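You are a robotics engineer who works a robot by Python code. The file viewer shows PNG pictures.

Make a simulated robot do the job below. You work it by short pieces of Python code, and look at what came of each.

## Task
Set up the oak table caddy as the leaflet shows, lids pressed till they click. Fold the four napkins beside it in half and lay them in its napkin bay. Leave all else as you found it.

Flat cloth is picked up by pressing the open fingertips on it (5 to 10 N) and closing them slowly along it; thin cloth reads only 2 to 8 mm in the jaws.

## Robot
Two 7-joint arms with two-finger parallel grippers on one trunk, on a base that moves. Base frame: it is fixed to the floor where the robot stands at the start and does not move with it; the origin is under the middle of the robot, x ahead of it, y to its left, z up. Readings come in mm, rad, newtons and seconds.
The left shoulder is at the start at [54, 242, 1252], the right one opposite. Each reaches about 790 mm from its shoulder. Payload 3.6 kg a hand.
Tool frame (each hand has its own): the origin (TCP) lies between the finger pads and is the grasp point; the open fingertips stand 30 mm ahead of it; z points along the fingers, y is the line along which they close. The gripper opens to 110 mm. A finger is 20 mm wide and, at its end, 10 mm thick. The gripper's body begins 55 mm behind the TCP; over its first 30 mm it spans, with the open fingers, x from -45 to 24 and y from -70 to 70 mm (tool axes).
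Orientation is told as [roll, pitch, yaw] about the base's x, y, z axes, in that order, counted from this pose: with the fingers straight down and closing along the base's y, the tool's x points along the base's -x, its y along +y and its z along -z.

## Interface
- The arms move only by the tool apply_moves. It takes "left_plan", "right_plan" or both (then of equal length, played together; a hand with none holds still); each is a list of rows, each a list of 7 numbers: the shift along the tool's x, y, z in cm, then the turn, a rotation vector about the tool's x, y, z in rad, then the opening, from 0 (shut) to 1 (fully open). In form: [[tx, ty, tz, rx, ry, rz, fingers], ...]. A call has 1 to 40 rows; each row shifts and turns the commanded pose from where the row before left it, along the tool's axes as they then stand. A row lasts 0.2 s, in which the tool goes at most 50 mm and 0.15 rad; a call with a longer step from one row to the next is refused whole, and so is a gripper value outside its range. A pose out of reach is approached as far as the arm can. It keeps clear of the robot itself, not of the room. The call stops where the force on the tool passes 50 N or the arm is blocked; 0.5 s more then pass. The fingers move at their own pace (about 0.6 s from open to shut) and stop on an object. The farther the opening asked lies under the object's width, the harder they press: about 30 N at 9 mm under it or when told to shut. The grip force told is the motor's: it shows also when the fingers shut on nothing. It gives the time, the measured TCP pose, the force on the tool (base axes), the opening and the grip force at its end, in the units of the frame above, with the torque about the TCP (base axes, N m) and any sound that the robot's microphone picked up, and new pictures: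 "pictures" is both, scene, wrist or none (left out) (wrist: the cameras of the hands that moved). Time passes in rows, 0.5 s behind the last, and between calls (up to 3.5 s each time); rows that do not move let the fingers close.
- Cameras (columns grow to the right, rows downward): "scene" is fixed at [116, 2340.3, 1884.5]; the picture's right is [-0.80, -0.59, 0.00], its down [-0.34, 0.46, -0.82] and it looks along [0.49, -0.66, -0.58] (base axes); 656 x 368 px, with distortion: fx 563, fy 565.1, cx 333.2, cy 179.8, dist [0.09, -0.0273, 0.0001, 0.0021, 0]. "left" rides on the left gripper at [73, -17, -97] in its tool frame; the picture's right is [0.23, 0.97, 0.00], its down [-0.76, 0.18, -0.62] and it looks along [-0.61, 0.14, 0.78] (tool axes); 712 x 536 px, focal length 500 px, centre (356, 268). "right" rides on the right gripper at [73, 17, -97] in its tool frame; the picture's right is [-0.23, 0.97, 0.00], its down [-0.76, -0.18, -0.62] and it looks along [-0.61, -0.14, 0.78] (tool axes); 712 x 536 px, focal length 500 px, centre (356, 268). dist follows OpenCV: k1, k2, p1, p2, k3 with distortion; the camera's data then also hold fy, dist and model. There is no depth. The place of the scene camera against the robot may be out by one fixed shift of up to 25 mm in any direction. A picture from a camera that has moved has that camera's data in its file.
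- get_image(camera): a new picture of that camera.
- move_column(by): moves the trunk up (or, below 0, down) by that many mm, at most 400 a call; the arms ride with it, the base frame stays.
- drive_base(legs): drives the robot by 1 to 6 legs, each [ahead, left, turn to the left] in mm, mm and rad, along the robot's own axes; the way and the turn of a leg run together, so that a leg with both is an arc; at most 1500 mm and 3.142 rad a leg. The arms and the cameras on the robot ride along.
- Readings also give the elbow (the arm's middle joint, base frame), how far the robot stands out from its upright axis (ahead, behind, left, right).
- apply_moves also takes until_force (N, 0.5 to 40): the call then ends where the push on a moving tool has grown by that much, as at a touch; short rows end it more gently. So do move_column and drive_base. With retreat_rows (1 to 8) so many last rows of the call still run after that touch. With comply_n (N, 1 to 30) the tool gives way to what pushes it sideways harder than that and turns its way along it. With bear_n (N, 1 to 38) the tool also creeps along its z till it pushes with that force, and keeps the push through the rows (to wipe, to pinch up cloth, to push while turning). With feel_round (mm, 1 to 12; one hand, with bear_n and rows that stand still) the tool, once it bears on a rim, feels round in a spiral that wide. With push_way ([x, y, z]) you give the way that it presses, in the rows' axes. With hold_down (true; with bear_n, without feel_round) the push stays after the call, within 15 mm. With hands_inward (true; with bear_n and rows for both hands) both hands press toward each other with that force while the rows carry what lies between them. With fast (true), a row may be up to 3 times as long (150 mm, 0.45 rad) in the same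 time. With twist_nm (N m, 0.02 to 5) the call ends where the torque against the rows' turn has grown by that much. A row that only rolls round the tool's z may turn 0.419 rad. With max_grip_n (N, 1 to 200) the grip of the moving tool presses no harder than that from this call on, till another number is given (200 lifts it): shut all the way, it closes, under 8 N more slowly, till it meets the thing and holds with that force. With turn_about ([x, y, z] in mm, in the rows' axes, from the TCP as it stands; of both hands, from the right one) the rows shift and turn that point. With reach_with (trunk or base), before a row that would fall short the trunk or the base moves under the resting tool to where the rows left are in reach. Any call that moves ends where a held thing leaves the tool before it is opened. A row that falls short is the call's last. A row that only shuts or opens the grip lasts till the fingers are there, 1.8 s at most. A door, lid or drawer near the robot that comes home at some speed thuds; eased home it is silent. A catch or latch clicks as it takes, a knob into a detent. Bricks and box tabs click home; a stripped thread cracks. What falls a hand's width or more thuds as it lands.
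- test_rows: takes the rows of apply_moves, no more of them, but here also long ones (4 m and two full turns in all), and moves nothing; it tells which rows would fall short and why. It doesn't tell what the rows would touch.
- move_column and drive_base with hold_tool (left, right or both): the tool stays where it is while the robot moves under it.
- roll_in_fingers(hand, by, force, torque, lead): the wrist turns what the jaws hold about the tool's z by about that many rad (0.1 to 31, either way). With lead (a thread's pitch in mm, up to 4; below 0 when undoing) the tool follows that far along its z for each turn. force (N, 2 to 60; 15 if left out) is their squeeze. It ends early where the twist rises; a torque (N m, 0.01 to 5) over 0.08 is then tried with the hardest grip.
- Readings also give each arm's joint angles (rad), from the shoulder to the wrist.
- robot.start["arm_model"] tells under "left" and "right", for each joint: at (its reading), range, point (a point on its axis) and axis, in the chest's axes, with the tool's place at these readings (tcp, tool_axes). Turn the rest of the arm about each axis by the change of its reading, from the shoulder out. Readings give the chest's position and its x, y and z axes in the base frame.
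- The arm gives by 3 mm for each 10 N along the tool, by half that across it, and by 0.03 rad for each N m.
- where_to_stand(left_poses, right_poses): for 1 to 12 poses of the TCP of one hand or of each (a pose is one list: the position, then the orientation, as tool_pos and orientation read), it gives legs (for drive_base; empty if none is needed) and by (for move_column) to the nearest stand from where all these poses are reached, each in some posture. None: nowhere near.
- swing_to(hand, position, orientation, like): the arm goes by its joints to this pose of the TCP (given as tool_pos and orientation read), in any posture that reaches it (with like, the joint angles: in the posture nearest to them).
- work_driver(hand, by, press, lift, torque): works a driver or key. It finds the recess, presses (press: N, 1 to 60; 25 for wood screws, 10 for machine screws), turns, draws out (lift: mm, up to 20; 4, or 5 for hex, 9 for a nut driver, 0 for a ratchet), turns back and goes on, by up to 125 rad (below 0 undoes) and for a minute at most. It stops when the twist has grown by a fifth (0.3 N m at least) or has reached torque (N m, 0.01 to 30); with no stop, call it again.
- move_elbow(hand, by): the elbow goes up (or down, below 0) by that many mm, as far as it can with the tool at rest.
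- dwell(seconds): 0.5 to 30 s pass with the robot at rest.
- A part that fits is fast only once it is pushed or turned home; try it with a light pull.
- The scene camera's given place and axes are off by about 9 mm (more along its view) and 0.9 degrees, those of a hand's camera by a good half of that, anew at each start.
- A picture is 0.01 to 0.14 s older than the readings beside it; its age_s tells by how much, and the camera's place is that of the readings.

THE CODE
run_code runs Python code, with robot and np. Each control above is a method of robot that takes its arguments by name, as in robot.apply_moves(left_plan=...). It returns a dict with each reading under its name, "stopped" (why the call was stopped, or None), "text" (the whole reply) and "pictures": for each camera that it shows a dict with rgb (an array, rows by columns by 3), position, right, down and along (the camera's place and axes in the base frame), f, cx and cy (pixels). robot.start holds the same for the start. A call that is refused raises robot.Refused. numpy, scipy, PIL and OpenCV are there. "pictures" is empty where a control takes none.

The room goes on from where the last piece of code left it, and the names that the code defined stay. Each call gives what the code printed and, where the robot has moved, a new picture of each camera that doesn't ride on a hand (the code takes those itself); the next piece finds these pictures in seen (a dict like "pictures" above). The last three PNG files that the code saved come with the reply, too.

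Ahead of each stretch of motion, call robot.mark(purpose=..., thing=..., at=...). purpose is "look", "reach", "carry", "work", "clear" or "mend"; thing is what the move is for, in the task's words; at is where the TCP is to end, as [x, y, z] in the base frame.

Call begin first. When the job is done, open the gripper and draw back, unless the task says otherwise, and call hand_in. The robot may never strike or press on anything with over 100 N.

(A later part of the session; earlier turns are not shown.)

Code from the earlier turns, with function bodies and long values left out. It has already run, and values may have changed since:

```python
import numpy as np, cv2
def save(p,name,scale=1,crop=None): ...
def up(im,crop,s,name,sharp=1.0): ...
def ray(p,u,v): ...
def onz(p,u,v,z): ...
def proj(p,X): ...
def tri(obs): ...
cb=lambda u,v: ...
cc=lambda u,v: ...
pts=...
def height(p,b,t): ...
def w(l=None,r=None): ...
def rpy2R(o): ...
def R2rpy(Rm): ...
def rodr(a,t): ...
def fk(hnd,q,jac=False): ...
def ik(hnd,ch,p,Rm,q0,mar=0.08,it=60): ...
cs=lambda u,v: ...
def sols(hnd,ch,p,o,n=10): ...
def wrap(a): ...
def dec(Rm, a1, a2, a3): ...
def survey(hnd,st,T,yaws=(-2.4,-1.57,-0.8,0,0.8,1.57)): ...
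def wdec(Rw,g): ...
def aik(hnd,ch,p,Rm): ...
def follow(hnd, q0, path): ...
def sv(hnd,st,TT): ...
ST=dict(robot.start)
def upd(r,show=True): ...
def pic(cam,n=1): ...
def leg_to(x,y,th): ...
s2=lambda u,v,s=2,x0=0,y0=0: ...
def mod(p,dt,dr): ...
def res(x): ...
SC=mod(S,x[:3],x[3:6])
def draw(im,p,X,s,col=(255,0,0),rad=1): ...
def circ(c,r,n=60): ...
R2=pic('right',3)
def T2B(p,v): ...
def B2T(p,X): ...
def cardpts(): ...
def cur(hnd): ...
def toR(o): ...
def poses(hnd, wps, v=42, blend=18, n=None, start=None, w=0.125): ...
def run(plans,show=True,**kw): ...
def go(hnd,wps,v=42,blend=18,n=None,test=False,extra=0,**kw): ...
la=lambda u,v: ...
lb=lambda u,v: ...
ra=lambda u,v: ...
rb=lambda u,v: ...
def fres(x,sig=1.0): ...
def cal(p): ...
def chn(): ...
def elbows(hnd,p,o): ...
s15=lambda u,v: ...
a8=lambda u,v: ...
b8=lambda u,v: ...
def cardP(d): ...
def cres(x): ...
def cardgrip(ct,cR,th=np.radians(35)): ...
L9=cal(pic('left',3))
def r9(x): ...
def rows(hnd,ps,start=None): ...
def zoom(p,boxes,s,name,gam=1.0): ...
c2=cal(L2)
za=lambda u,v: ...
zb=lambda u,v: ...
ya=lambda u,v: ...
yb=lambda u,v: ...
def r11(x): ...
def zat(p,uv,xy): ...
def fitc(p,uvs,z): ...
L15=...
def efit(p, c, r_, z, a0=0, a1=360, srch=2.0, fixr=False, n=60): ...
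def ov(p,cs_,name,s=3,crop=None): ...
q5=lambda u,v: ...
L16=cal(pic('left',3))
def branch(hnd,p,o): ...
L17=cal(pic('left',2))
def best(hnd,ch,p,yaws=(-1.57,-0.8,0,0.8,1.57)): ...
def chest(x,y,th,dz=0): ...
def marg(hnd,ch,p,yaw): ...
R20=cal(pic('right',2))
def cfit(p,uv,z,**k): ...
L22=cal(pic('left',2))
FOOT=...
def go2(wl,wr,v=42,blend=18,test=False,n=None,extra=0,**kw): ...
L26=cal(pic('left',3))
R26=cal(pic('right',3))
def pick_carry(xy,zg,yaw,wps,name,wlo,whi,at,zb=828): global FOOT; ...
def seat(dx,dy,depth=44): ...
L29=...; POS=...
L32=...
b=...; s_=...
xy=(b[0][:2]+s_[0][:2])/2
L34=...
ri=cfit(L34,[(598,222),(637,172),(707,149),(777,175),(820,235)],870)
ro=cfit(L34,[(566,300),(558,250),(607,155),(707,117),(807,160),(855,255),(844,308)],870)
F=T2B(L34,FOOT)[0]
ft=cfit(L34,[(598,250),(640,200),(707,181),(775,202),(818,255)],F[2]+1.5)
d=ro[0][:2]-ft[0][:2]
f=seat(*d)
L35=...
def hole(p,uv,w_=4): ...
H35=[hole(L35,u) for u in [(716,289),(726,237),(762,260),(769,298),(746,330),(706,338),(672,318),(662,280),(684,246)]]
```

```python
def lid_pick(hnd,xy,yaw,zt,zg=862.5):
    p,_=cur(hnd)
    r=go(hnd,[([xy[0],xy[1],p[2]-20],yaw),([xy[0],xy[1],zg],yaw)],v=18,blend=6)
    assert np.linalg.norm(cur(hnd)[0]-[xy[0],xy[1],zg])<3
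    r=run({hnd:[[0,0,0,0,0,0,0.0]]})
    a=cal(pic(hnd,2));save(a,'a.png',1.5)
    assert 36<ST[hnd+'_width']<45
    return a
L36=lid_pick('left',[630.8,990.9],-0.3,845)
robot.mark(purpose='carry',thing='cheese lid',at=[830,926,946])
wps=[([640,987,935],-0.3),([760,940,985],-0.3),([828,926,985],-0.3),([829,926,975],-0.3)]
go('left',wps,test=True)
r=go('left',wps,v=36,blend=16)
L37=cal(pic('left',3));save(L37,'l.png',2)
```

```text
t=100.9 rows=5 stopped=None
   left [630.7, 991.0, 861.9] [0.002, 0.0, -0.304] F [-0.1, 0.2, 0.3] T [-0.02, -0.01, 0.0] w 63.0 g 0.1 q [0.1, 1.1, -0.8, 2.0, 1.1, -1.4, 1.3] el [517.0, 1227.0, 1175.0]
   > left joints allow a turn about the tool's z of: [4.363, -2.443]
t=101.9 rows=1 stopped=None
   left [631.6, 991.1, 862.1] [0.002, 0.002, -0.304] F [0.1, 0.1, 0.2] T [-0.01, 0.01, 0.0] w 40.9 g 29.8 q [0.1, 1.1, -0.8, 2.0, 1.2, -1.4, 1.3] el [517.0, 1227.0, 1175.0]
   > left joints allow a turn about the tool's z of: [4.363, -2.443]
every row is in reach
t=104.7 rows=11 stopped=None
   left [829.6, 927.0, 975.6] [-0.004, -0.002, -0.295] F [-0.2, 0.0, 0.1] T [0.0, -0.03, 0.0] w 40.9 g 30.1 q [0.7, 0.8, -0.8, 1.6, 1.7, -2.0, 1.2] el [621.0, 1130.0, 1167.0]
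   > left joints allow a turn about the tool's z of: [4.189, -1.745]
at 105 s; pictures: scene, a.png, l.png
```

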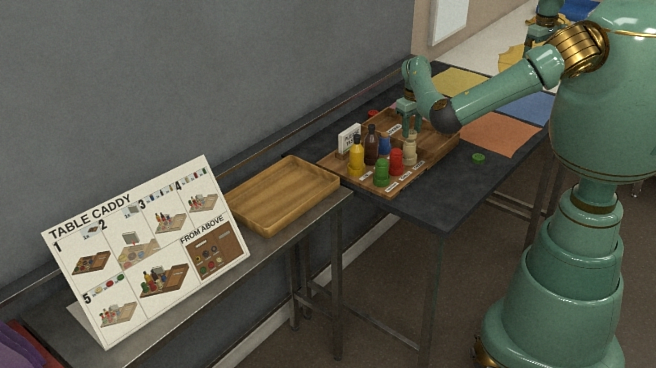

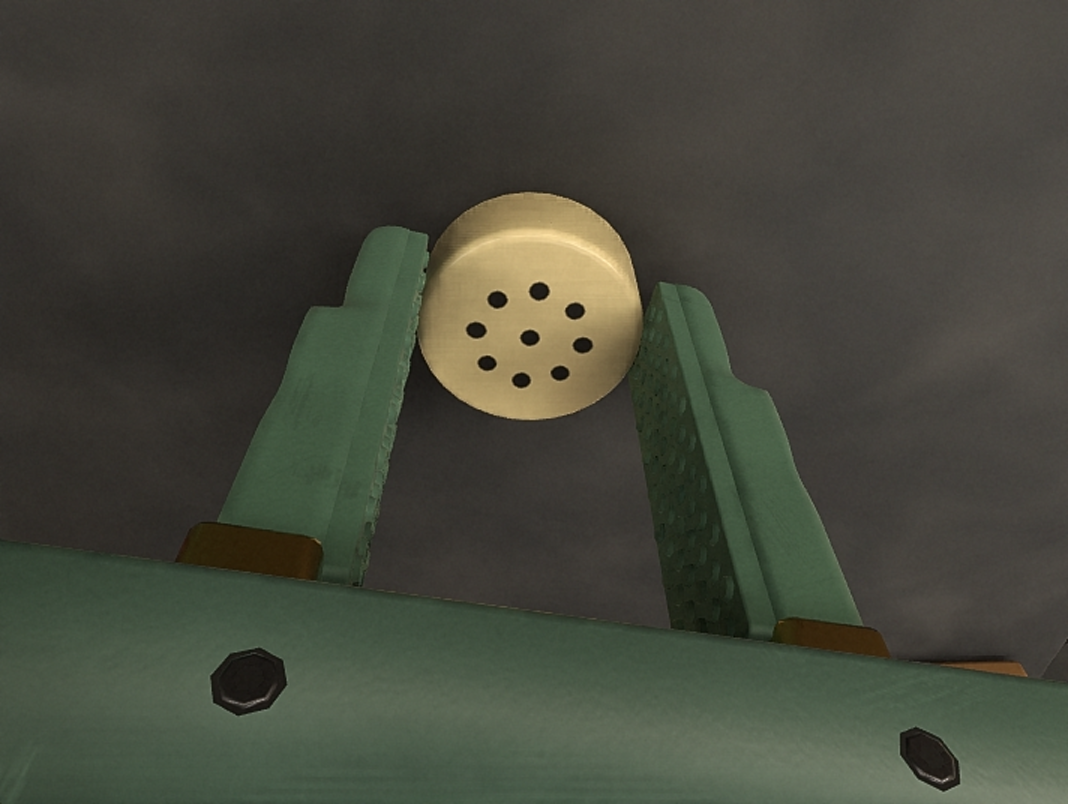

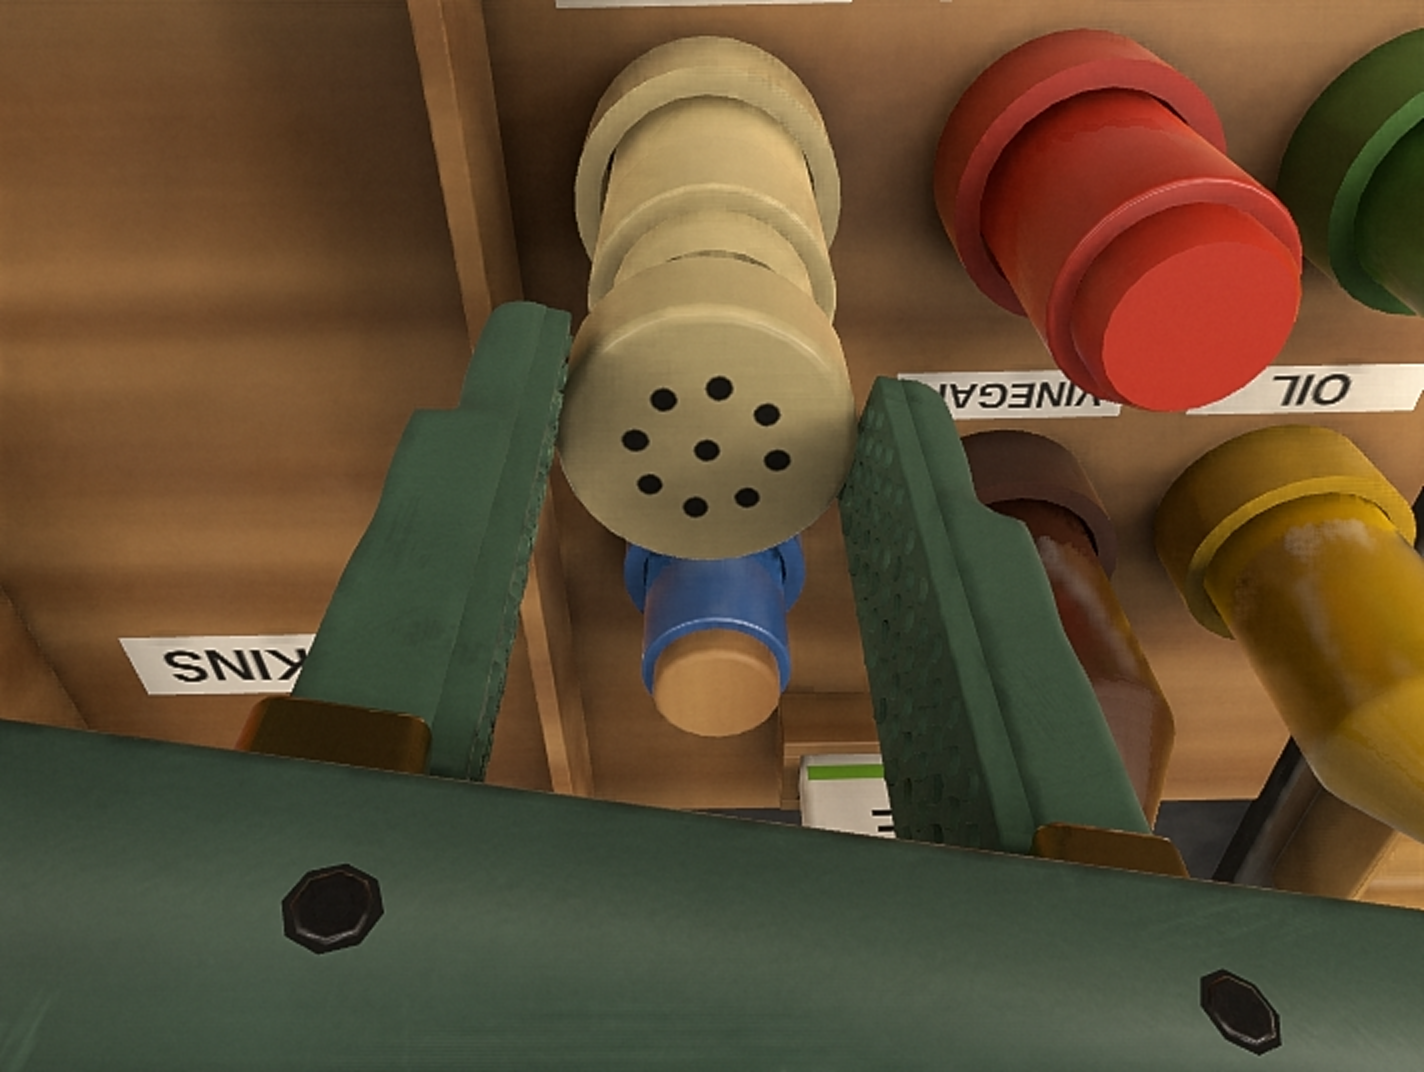

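```python
def lidpose(p,uv,rr=9.85):
    H=[hole(p,u,5) for u in uv];z=p['tp'][2]-17
    for i in range(4):
        X=np.array([onz(p,*u,z) for u in H]);m=np.linalg.norm(X[1:]-X[1:].mean(0),axis=1).mean();z=p['position'][2]-(p['position'][2]-z)*rr/m
    X=np.array([onz(p,*u,z) for u in H]);return X.mean(0),np.linalg.norm(X[1:]-X[0],axis=1)
def rfit(p,uv,z,rr):
    # circle of known radius: solve for its height
    for i in range(3):
        c,r_,e=cfit(p,uv,z);z=p['position'][2]-(p['position'][2]-z)*rr/r_
    return cfit(p,uv,z)
lp,d_=lidpose(L37,[(707,450),(719,387),(766,414),(777,460),(746,497),(695,507),(649,484),(635,440),(663,399)]);print(lp,d_,B2T(L37,lp))
print('lid top rim',cfit(L37,[(560,440),(595,510),(707,559),(815,515),(853,440)],lp[2]-1))
print('lid bottom',cfit(L37,[(590,312),(640,272),(707,257),(775,272),(825,315)],lp[2]-15.3))
print('ring',rfit(L37,[(588,255),(575,190),(620,100),(707,66),(795,100),(841,190),(831,245)],870,27.35))
for z in (911,914): print('shoulder',cfit(L37,[(589,295),(625,215),(712,182),(800,215),(835,300)],z))
for z in (912,915): print('neck foot',cfit(L37,[(617,275),(650,228),(712,209),(775,228),(808,280)],z))
for z in (924,927): print('red top',cfit(L37,[(1103,345),(1130,278),(1215,238),(1280,252),(1299,300),(1255,382),(1170,411),(1120,392)],z))
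```

```text
[829.6 926.  959.2] [9.9 9.8 9.9 9.8 9.9 9.8 9.9 9.8] [[-0.3 -0.9 16.4]]
lid top rim (array([829.5, 926. , 958.2]), 20.58, 0.05)
lid bottom (array([827.2, 926.4, 943.9]), 19.28, 0.24)
ring (array([829.4, 925.9, 870.3]), 27.35, 0.1)
shoulder (array([832. , 926.6, 911. ]), 21.84, 0.18)
shoulder (array([830.5, 926.7, 914. ]), 21.44, 0.18)
neck foot (array([831.8, 926.6, 912. ]), 17.69, 0.09)
neck foot (array([830.4, 926.7, 915. ]), 17.36, 0.09)
red top (array([ 835.5, 1006.5,  924. ]), 15.27, 0.08)
red top (array([ 833.9, 1005. ,  927. ]), 14.96, 0.09)
at 105 s; pictures: none, as the robot has not moved
```

```python
def lid_press(hnd,dx,dy,depth=40,f=25):
    p,Rm=cur(hnd)
    r=go(hnd,[(p+[dx,dy,-9],Rm),(p+[dx,dy,-depth],Rm)],v=4,blend=2,until_force=f)
    return r
robot.mark(purpose='work',thing='cheese lid',at=[829,927,946])
r=lid_press('left',-0.2,0.7)
print(r['text'])
L38=cal(pic('left',3));save(L38,'l.png',3,(230,0,490,300))
```

```text
t=107.6 rows=13 stopped=None
   left [829.2, 927.5, 946.0] [0.0, -0.012, -0.295] F [-1.3, 2.3, 22.5] T [0.06, -0.02, -0.04] w 40.9 g 30.5 q [0.7, 0.8, -0.8, 1.5, 1.6, -1.9, 1.1] el [615.0, 1124.0, 1154.0]
   > left joints allow a turn about the tool's z of: [4.014, -1.92]
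   > heard: snap
clock: 107.6
left_tool_pos: [829.2, 927.5, 946.0]
left_orientation: [0.0, -0.012, -0.295]
left_contact_force: [-1.3, 2.3, 22.5]
left_torque: [0.06, -0.02, -0.04]
left_width: 40.9
left_grasp_force: 30.5
left_joint angles: [0.654, 0.787, -0.754, 1.529, 1.552, -1.887, 1.133]
left_elbow: [614.8, 1124.1, 1154.1]
right_tool_pos: [617.6, 440.4, 1091.1]
right_orientation: [0.0, 0.0, -0.351]
right_contact_force: [0.0, 0.0, -0.3]
right_torque: [-0.01, 0.01, 0.0]
right_width: 109.9
right_grasp_force: 0.2
right_joint angles: [1.95, 0.66, -2.178, 1.899, -1.805, 1.318, -2.386]
right_elbow: [413.0, 279.1, 1404.1]
left joints allow a turn about the tool's z of: [4.014, -1.92]
trunk travel left (down, up): [-448.0, 315.0]
robot x, y, heading: [281.8, 767.6, -0.349]
stands out: [510.0, 280.0, 520.0, 490.0]
chest position: [298.6, 761.3, 1335.3]
chest axes: [[0.9376, -0.3447, -0.0461], [0.3451, 0.9386, 0.0008], [0.043, -0.0167, 0.9989]]
heard: snap
at 108 s; pictures: scene, l.png
```

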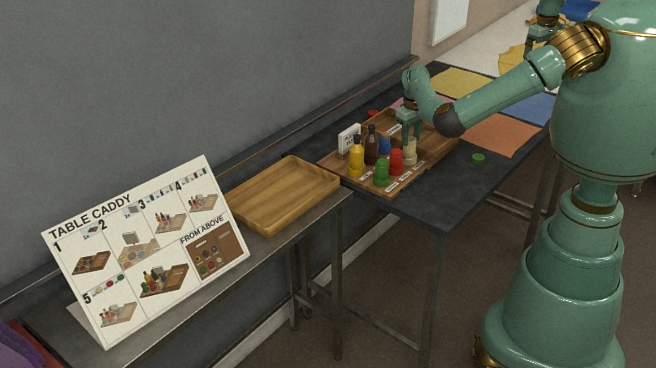

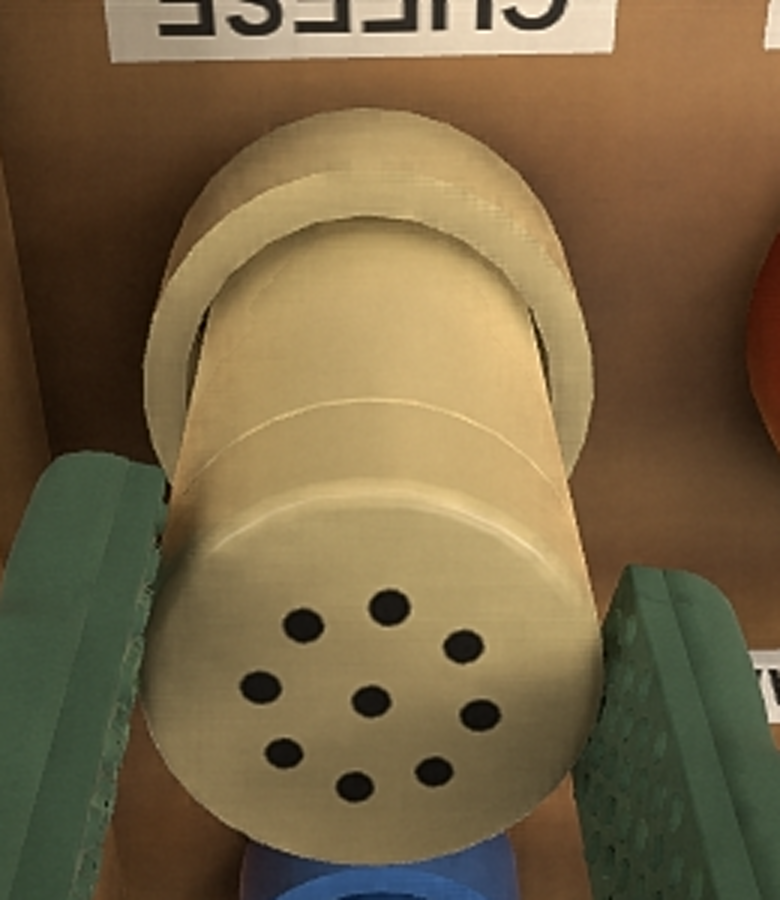

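```python
r=run({'left':[[0,0,-0.8,0,0,0,0],[0,0,-0.65,0,0,0,0],[0,0,0,0,0,0,0],[0,0,0,0,0,0,0]]})
L39=cal(pic('left',3));save(np.hstack([L38['rgb'][:300,230:490],L39['rgb'][:300,230:490]]),'l.png',3)
```

```text
t=108.6 rows=4 stopped=None
   left [829.1, 927.2, 949.1] [-0.004, -0.001, -0.295] F [0.1, 0.0, -1.2] T [0.0, 0.01, 0.0] w 40.9 g 30.5 q [0.7, 0.8, -0.8, 1.5, 1.6, -1.9, 1.2] el [617.0, 1125.0, 1156.0]
   > left joints allow a turn about the tool's z of: [4.014, -1.745]
at 109 s; pictures: scene, l.png
```

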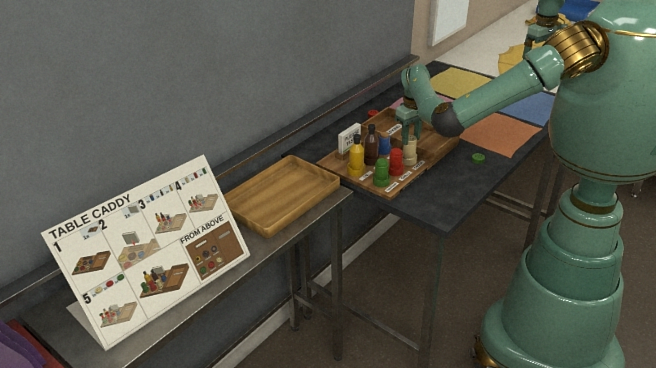

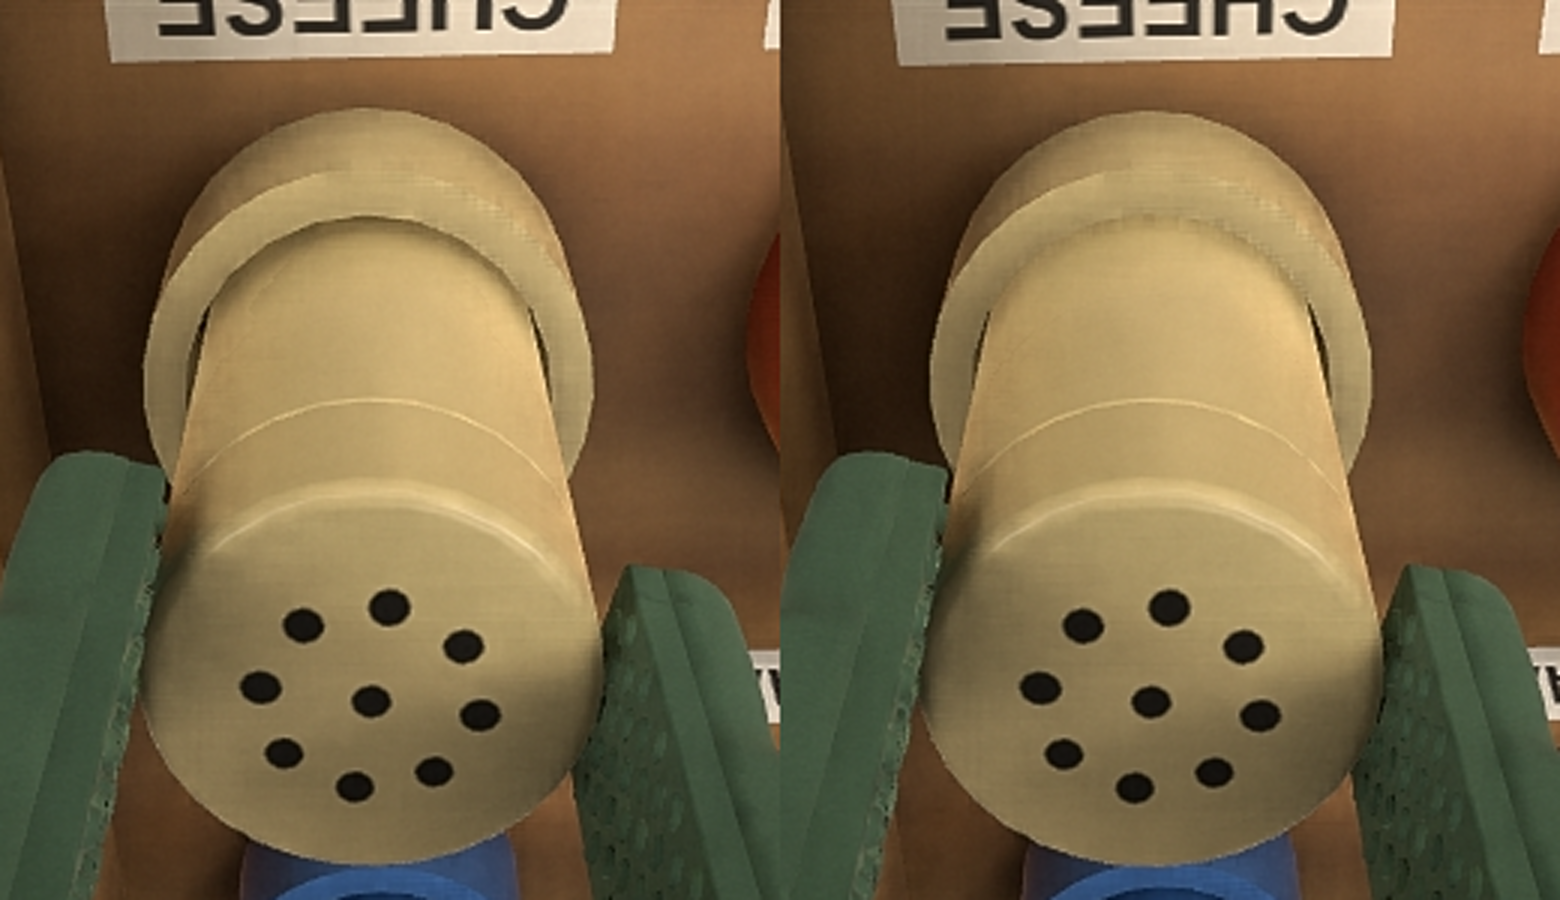

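```python
robot.mark(purpose='clear',thing='cheese lid',at=[826,925,980])
r=run({'left':[[0,0,0.25,0,0,0,0],[0,0,0,0,0,0,0],[0,0,0,0,0,0,60/110]]},show=False)
p,Rm=cur('left')
robot.mark(purpose='reach',thing='oregano lid',at=[649,767,862])
wps=[(p+[-2,0,38],-0.3),([740,850,975],-0.35),([648,767,915],-0.4)]
go('left',wps+[([649,767,862],-0.4)],test=True)
r=go('left',wps,v=40,blend=12)
L40=cal(pic('left',3));save(L40,'l.png',2)
```

```text
every row is in reach
t=112.2 rows=10 stopped=None
   left [646.9, 767.7, 915.3] [0.005, 0.002, -0.401] F [-0.1, 0.2, 0.0] T [-0.02, -0.01, -0.01] w 60.1 g 0.0 q [0.6, 0.5, -1.1, 1.9, 1.4, -2.1, 1.8] el [593.0, 1051.0, 1095.0]
   > left joints allow a turn about the tool's z of: [4.712, -1.571]
at 112 s; pictures: scene, l.png
```

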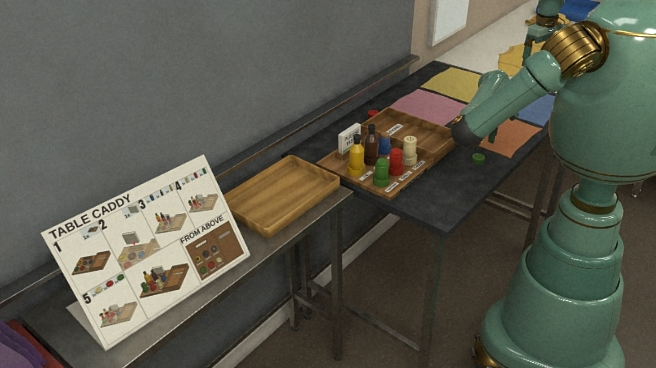

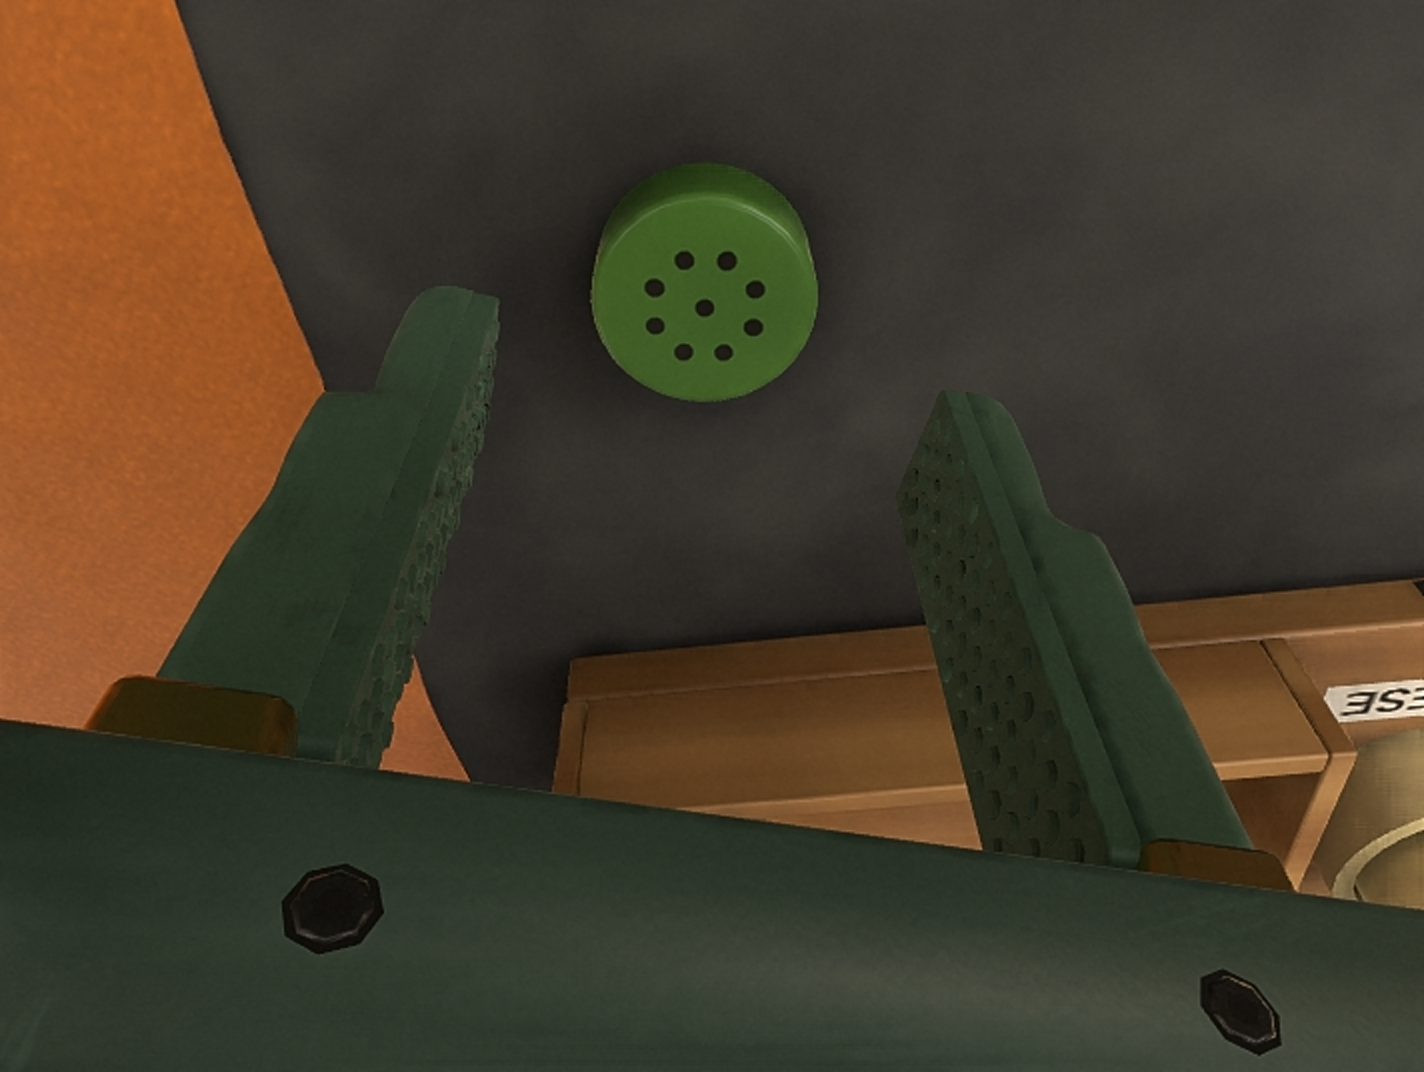

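```python
lp,d_=lidpose(L40,[(704,308),(684,260),(726,261),(755,289),(753,327),(723,352),(683,352),(655,326),(654,287)]);print(lp,d_)
assert np.linalg.norm(lp-[649,767,845])<5
L41=lid_pick('left',lp[:2],-0.4,lp[2],lp[2]+17.5)
robot.mark(purpose='carry',thing='oregano lid',at=[839,1082,946])
wps=[([655,775,930],-0.4),([740,980,985],-0.33),([835,1080,987],-0.3),([839,1082,975],-0.3)]
go('left',wps,test=True)
r=go('left',wps,v=38,blend=16)
L42=cal(pic('left',3));save(L42,'l.png',2)
```

```text
[652.4 765.9 843.7] [9.8 9.9 9.8 9.8 9.8 9.9 9.9 9.9]
t=113.8 rows=6 stopped=None
   left [652.2, 765.9, 861.1] [-0.002, -0.005, -0.401] F [-0.1, -0.1, 0.3] T [-0.01, -0.01, 0.0] w 60.1 g 0.1 q [0.5, 0.5, -1.1, 1.7, 1.2, -1.9, 1.6] el [577.0, 1045.0, 1081.0]
   > left joints allow a turn about the tool's z of: [4.712, -1.92]
t=114.7 rows=1 stopped=None
   left [653.1, 765.5, 860.5] [-0.002, -0.003, -0.401] F [-0.2, 0.0, 0.1] T [0.0, -0.02, 0.0] w 40.6 g 29.7 q [0.5, 0.5, -1.1, 1.7, 1.2, -1.9, 1.6] el [577.0, 1044.0, 1081.0]
   > left joints allow a turn about the tool's z of: [4.712, -1.92]
every row is in reach
t=118.0 rows=14 stopped=None
   left [838.8, 1082.4, 975.0] [-0.003, -0.004, -0.304] F [-0.2, 0.0, 0.0] T [0.03, -0.02, 0.0] w 40.6 g 29.5 q [0.5, 1.1, -0.6, 1.5, 1.7, -1.7, 0.8] el [581.0, 1208.0, 1210.0]
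   > left joints allow a turn about the tool's z of: [3.665, -2.094]
at 118 s; pictures: scene, a.png, l.png
```

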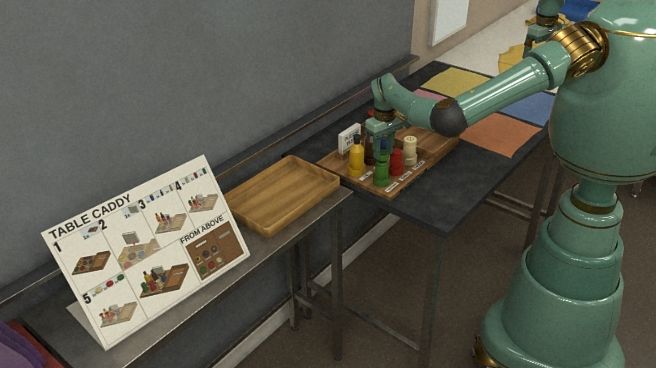

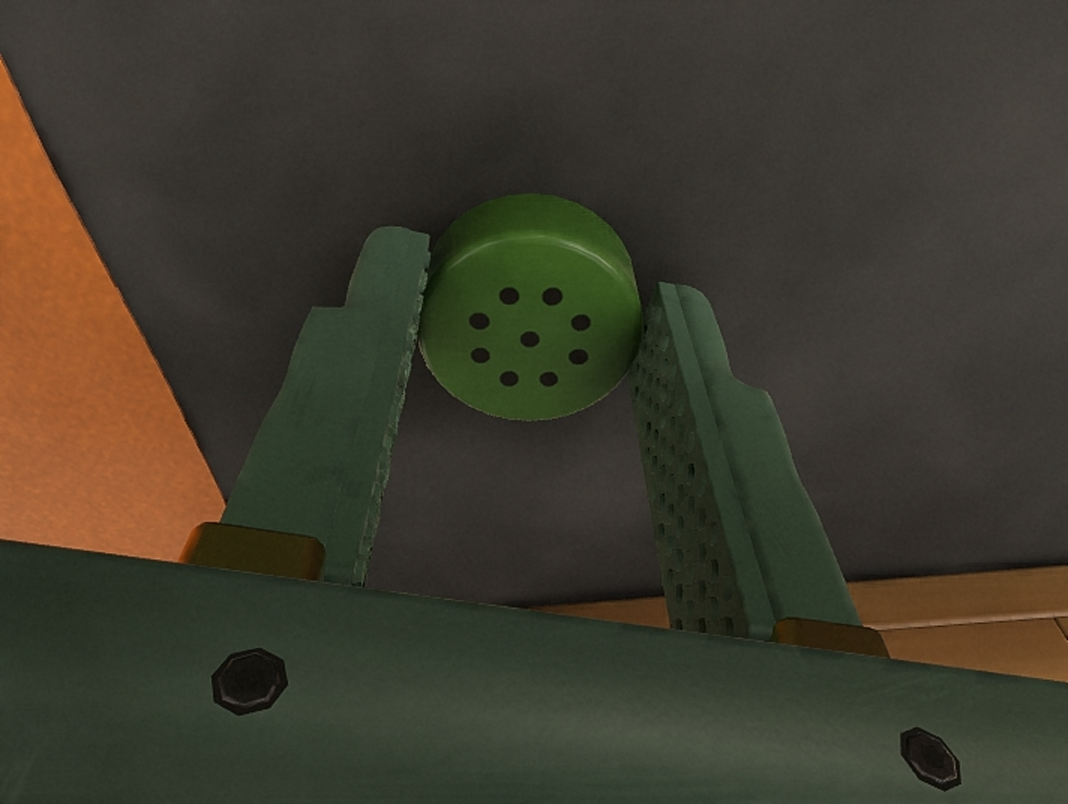

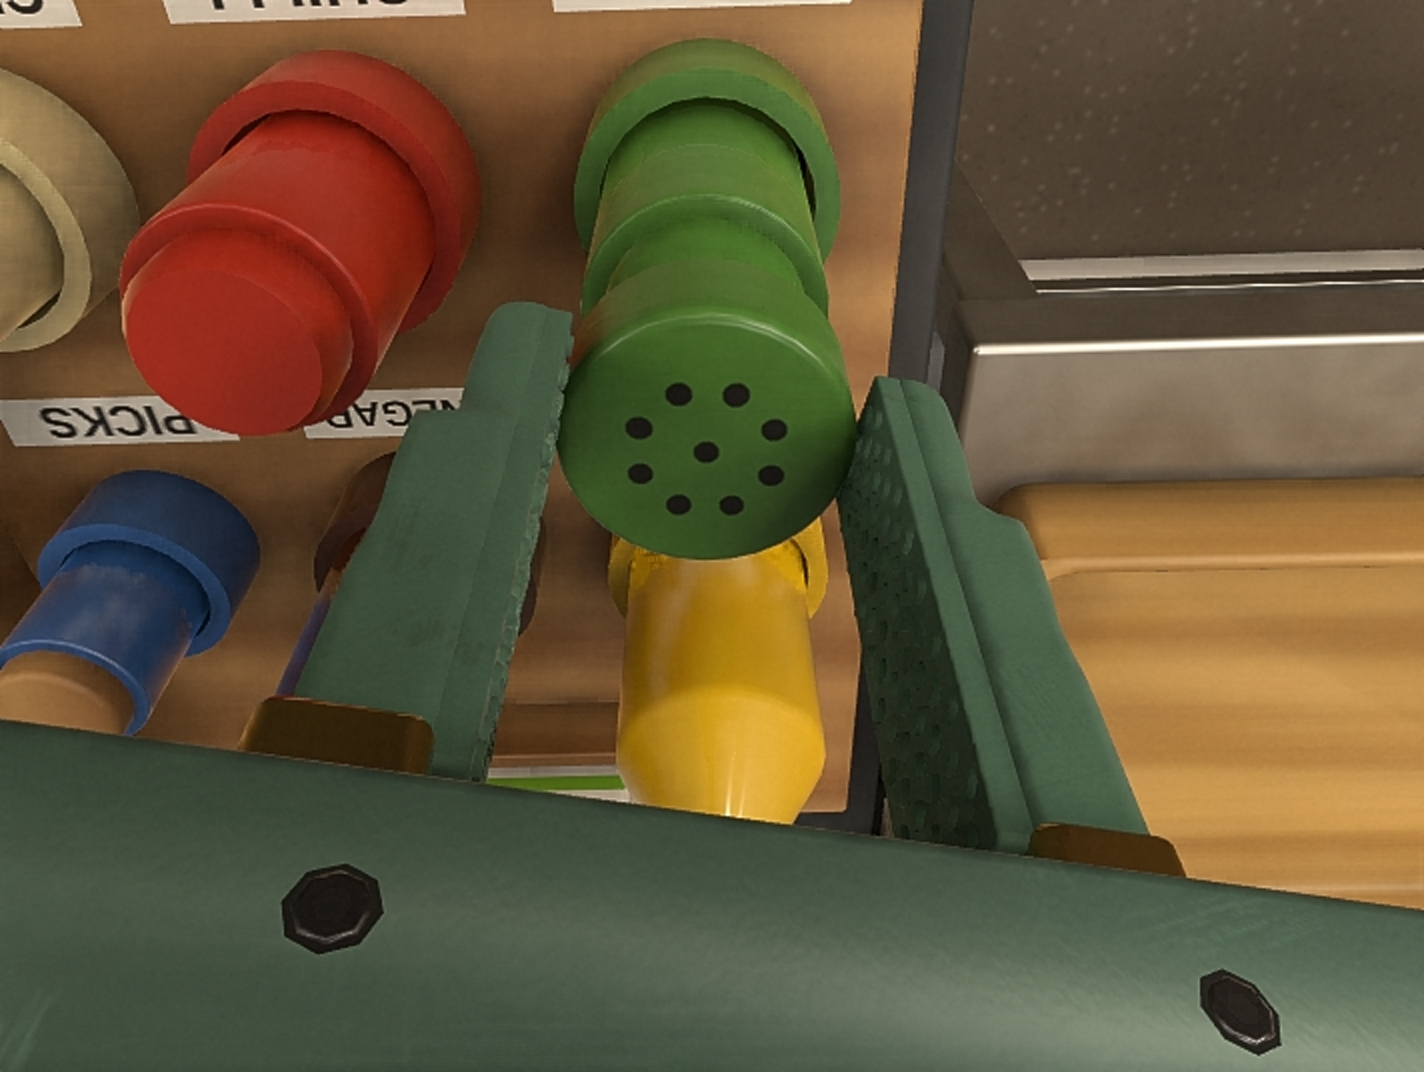

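```python
lp,d_=lidpose(L42,[(706,452),(679,394),(736,395),(774,430),(771,475),(731,505),(678,504),(640,473),(638,428)]);print(lp,d_,B2T(L42,lp))
ro=rfit(L42,[(586,255),(574,190),(620,102),(707,68),(795,102),(840,190),(830,245)],870,27.35);print(ro)
sh=cfit(L42,[(582,300),(618,224),(705,192),(793,224),(828,305)],ro[0][2]+45.5);print(sh)
d=sh[0][:2]-lp[:2];print(d);assert np.linalg.norm(d)<3
robot.mark(purpose='work',thing='oregano lid',at=[840,1082,946])
z0=cur('left')[0][2]
r=lid_press('left',*d)
if 'snap' in r['text'] and r['stopped'] is None:
    up_=(cur('left')[0][2]-(z0-40)+4)/10
    r=run({'left':[[0,0,-up_*0.55,0,0,0,0],[0,0,-up_*0.45,0,0,0,0],[0,0,0,0,0,0,0],[0,0,0,0,0,0,0]]})
L43=cal(pic('left',3));save(L43,'l.png',3,(230,0,490,300))
```

```text
[ 839.4 1081.5  958.4] [9.8 9.9 9.9 9.9 9.8 9.8 9.9 9.9] [[-0.7 -0.7 16.6]]
(array([ 839. , 1081.3,  870.5]), 27.35, 0.11)
(array([ 840.9, 1080.8,  916. ]), 21.31, 0.16)
[ 1.6 -0.6]
t=121.2 rows=13 stopped=stopped in row 13 (left hand): the force on the tool changed by as much as was asked; the commanded pose now lies on the row's line, as far along as the tool got
   left [841.5, 1082.5, 946.8] [0.0, 0.004, -0.302] F [-1.7, 0.2, 3.9] T [0.04, 0.05, 0.0] w 40.6 g 30.1 q [0.5, 1.1, -0.6, 1.4, 1.7, -1.7, 0.7] el [583.0, 1197.0, 1195.0]
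   > left joints allow a turn about the tool's z of: [3.665, -2.269]
   > heard: snap
   > stopped in row 13 (left hand): the force on the tool changed by as much as was asked; the commanded pose now lies on the row's line, as far along as the tool got
at 121 s; pictures: scene, l.png
```

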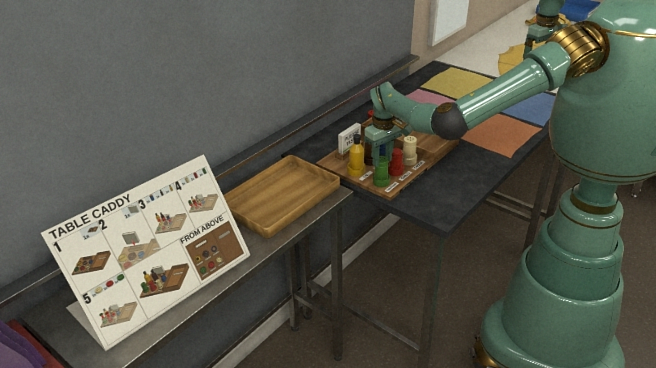

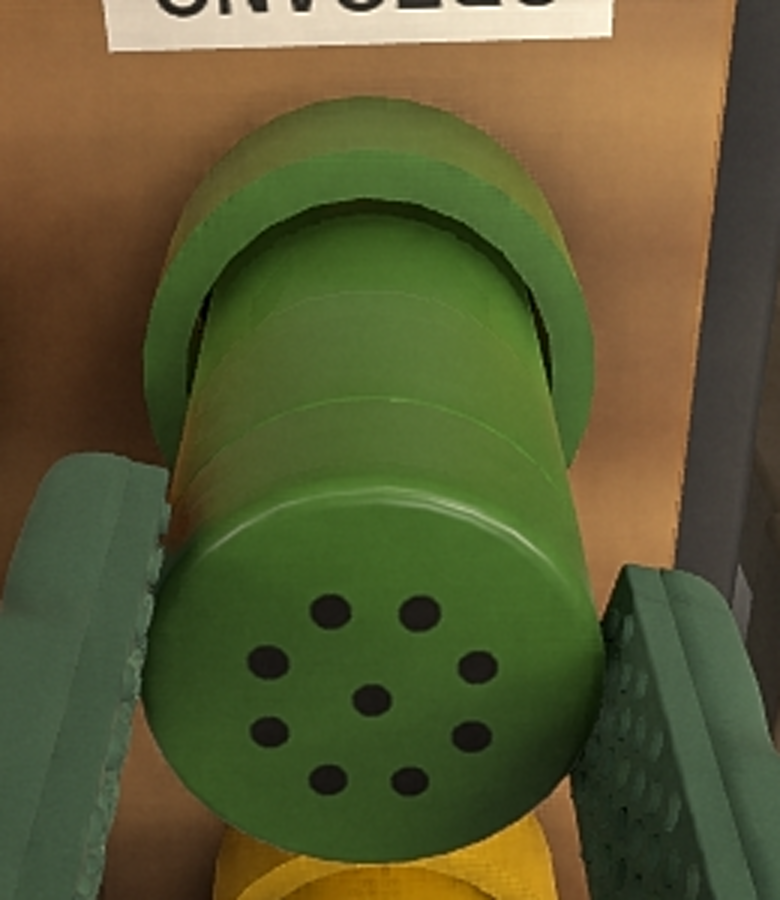

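```python
r=run({'left':[[0,0,-0.5,0,0,0,0],[0,0,0,0,0,0,0],[0,0,0,0,0,0,0]]})
L44=cal(pic('left',3));save(np.hstack([L43['rgb'][:300,230:490],L44['rgb'][:300,230:490]]),'l.png',2.5)
ZC=829.5
for nm,p,pp in [('R20',R20,{'or_NR':(0,18),'or_FR':(226,266),'or_FL':(467,153),'pk_NL':(487,174),'pk_NR':(248,283),'pk_FR':(365,415),'pk_FL':(561,352),'ye_NL':(235,293),'ye_FL':(354,424),'bl_FL':(210,279)}),
 ('R26',R26,{'bl_FL':(427,236),'bl_FR':(205,331),'or_FR':(445,222),'pk_NR':(466,240),'pk_FR':(542,396),'ye_NL':(446,253),'ye_NR':(226,345)}),
 ('R2',cal(R2),{'or_NR':(30,97),'bl_NL':(30,128),'or_FR':(365,287),'bl_FL':(352,303),'bl_FR':(218,442),'pk_NL':(682,25),'pk_NR':(397,297),'ye_NL':(385,312)}),('L26',L26,{'or_NL':s2(286,186)})]:
    print(nm,{k:onz(p,*uv,ZC)[:2].round().tolist() for k,uv in pp.items()})
print({k:onz(SC,*pts[k],ZC)[:2].round().tolist() for k in pts if k[:2] in('or','bl','ye','pk')})
print('bay',onz(L40,*s2(1330,755),882),onz(L29,*s2(852,690),882),onz(R20,503,70,882),onz(R20,606,340,882),onz(L15,*s2(66,578),882),onz(c2,*s2(451,733),882))
for st in [(420,740,0.6,20),(420,700,0.6,0),(420,760,0.75,20)]:
    ch=chest(*st);print(st,[marg('right',ch,p,yw) for p,yw in [([1109,698,862],0.3),([1109,698,920],0.3),([835,1005,946],0.3),([835,1005,990],0.3)]])
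```

```text
t=122.0 rows=3 stopped=None
   left [840.7, 1081.4, 950.4] [-0.002, 0.004, -0.302] F [-0.1, 0.0, -1.1] T [0.02, 0.0, 0.0] w 40.6 g 29.7 q [0.5, 1.1, -0.6, 1.4, 1.7, -1.7, 0.7] el [582.0, 1199.0, 1197.0]
   > left joints allow a turn about the tool's z of: [3.665, -2.269]
R20 {'or_NR': [553.0, 440.0], 'or_FR': [800.0, 421.0], 'or_FL': [819.0, 666.0], 'pk_NL': [845.0, 671.0], 'pk_NR': [828.0, 425.0], 'pk_FR': [1076.0, 404.0], 'pk_FL': [1094.0, 650.0], 'ye_NL': [831.0, 405.0], 'ye_FL': [1085.0, 382.0], 'bl_FL': [804.0, 397.0]}
R26 {'bl_FL': [800.0, 399.0], 'bl_FR': [781.0, 155.0], 'or_FR': [795.0, 418.0], 'pk_NR': [822.0, 425.0], 'pk_FR': [1070.0, 404.0], 'ye_NL': [825.0, 404.0], 'ye_NR': [808.0, 158.0]}
R2 {'or_NR': [551.0, 441.0], 'bl_NL': [554.0, 420.0], 'or_FR': [800.0, 421.0], 'bl_FL': [800.0, 401.0], 'bl_FR': [786.0, 156.0], 'pk_NL': [844.0, 671.0], 'pk_NR': [827.0, 426.0], 'ye_NL': [828.0, 407.0]}
L26 {'or_NL': [567.0, 694.0]}
{'or1': [568.0, 681.0], 'or2': [552.0, 429.0], 'or3': [799.0, 409.0], 'bl1': [552.0, 411.0], 'bl2': [536.0, 164.0], 'bl3': [786.0, 139.0], 'bl4': [803.0, 387.0], 'ye1': [831.0, 398.0], 'ye2': [812.0, 151.0], 'ye3': [1063.0, 131.0], 'ye4': [1079.0, 375.0], 'pk2': [828.0, 421.0], 'pk3': [1075.0, 400.0]}
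bay [755.4 877.5 882. ] [761.2 878.8 882. ] [751.5 712.1 882. ] [1034.   696.7  882. ] [1058.7  858.9  882. ] [1047.6  700.7  882. ]
(420, 740, 0.6, 20) [np.float64(0.2817578352151145), np.float64(0.47952681879950204), np.float64(0.5597501017192692), np.float64(0.5801146151822647)]
(420, 700, 0.6, 0) [np.float64(0.29475820584729945), np.float64(0.4716843375133942), np.float64(0.43231673341077587), np.float64(0.4513582580292606)]
(420, 760, 0.75, 20) [np.float64(0.4797555577006452), np.float64(0.5033722083984666), np.float64(0.7246649292753076), np.float64(0.7381269238559818)]
at 122 s; pictures: scene, l.png
```

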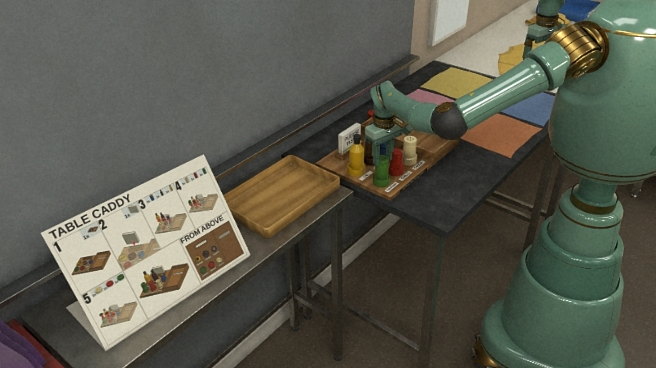

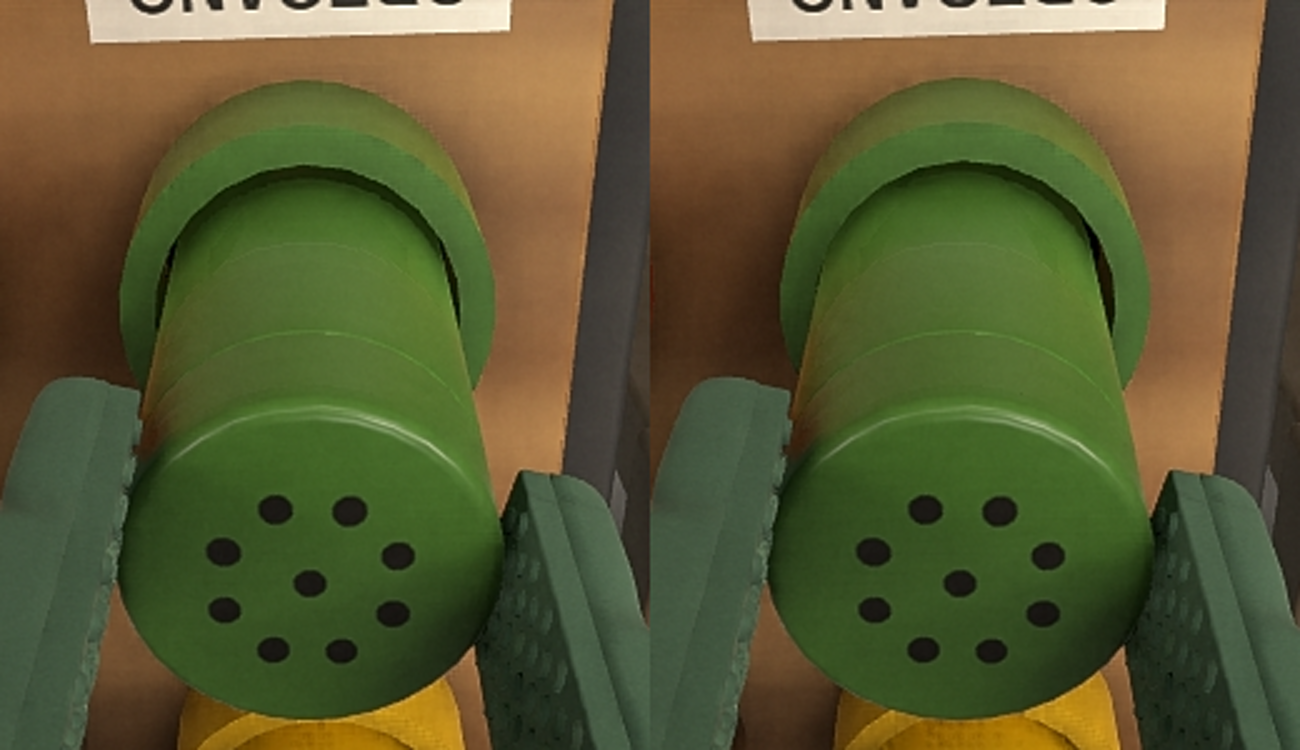

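```python
robot.mark(purpose='clear',thing='oregano lid',at=[760,1050,1050])
r=run({'left':[[0,0,0.3,0,0,0,0],[0,0,0,0,0,0,0],[0,0,0,0,0,0,60/110]]},show=False)
p,Rm=cur('left')
r=go('left',[(p+[-2,0,45],-0.3),([760,1030,1060],-0.4,44)],v=40,blend=12)
for z in (905,912,920): print(z,onz(L16,*s2(200,354),z),onz(L17,*s15(80,508),z),onz(L9,*s2(250,589),z),onz(c2,*s2(1100,795),z))
print('red lid',tri([(L17,*s15(113.5,54.5)),(L16,*s2(297,3)),(c2,*s2(557,742))]))
robot.mark(purpose='reach',thing='chilli lid',at=[1109,698,862])
r=upd(robot.drive_base(legs=[leg_to(415,750,0.72)]),False);print(r['stopped'],ST['robot x, y, heading'])
r=upd(robot.move_column(by=-60))
R45=cal(pic('right',3));save(R45,'r.png',1.5)
```

```text
t=124.6 rows=7 stopped=None
   left [759.1, 1029.6, 1059.7] [0.0, 0.0, -0.401] F [-0.1, -0.1, 0.1] T [0.01, 0.0, 0.0] w 44.2 g 0.1 q [0.5, 1.3, -0.6, 2.0, 1.9, -1.9, 1.1] el [563.0, 1243.0, 1268.0]
   > left joints allow a turn about the tool's z of: [4.538, -1.92]
905 [1172.4  690.6  905. ] [1194.6  698.5  905. ] [1268.1  910.1  905. ] [1199.9  922.6  905. ]
912 [1167.8  693.6  912. ] [1183.   703.7  912. ] [1227.5  923.9  912. ] [1189.5  923.8  912. ]
920 [1162.6  697.1  920. ] [1169.8  709.6  920. ] [1181.1  939.7  920. ] [1177.7  925.3  920. ]
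red lid (array([1111.1,  696.5,  840.7]), [1.5, 2.4, 3.9])
None [421.9, 751.3, 0.703]
t=129.0 stopped=None
   left_tool_pos: [420.7, 1293.0, 1000.0]
   left_orientation: [-0.002, 0.0, 0.661]
   left_contact_force: [-0.2, 0.2, -0.2]
   left_torque: [-0.02, -0.02, -0.01]
   left_width: 44.2
   left_grasp_force: 0.1
   left_joint angles: [0.621, 1.412, -0.74, 2.058, 1.908, -1.765, 1.091]
   right_tool_pos: [867.3, 883.8, 1031.6]
   right_orientation: [-0.002, 0.0, 0.712]
   right_contact_force: [-0.5, -0.2, -0.6]
   right_torque: [0.02, -0.06, 0.0]
   right_width: 109.9
   right_grasp_force: 0.0
   right_joint angles: [1.899, 0.721, -2.058, 1.95, -1.92, 1.431, -2.382]
   robot x, y, heading: [421.8, 751.3, 0.703]
   chest position: [440.3, 768.9, 1275.4]
at 129 s; pictures: scene, r.png
```

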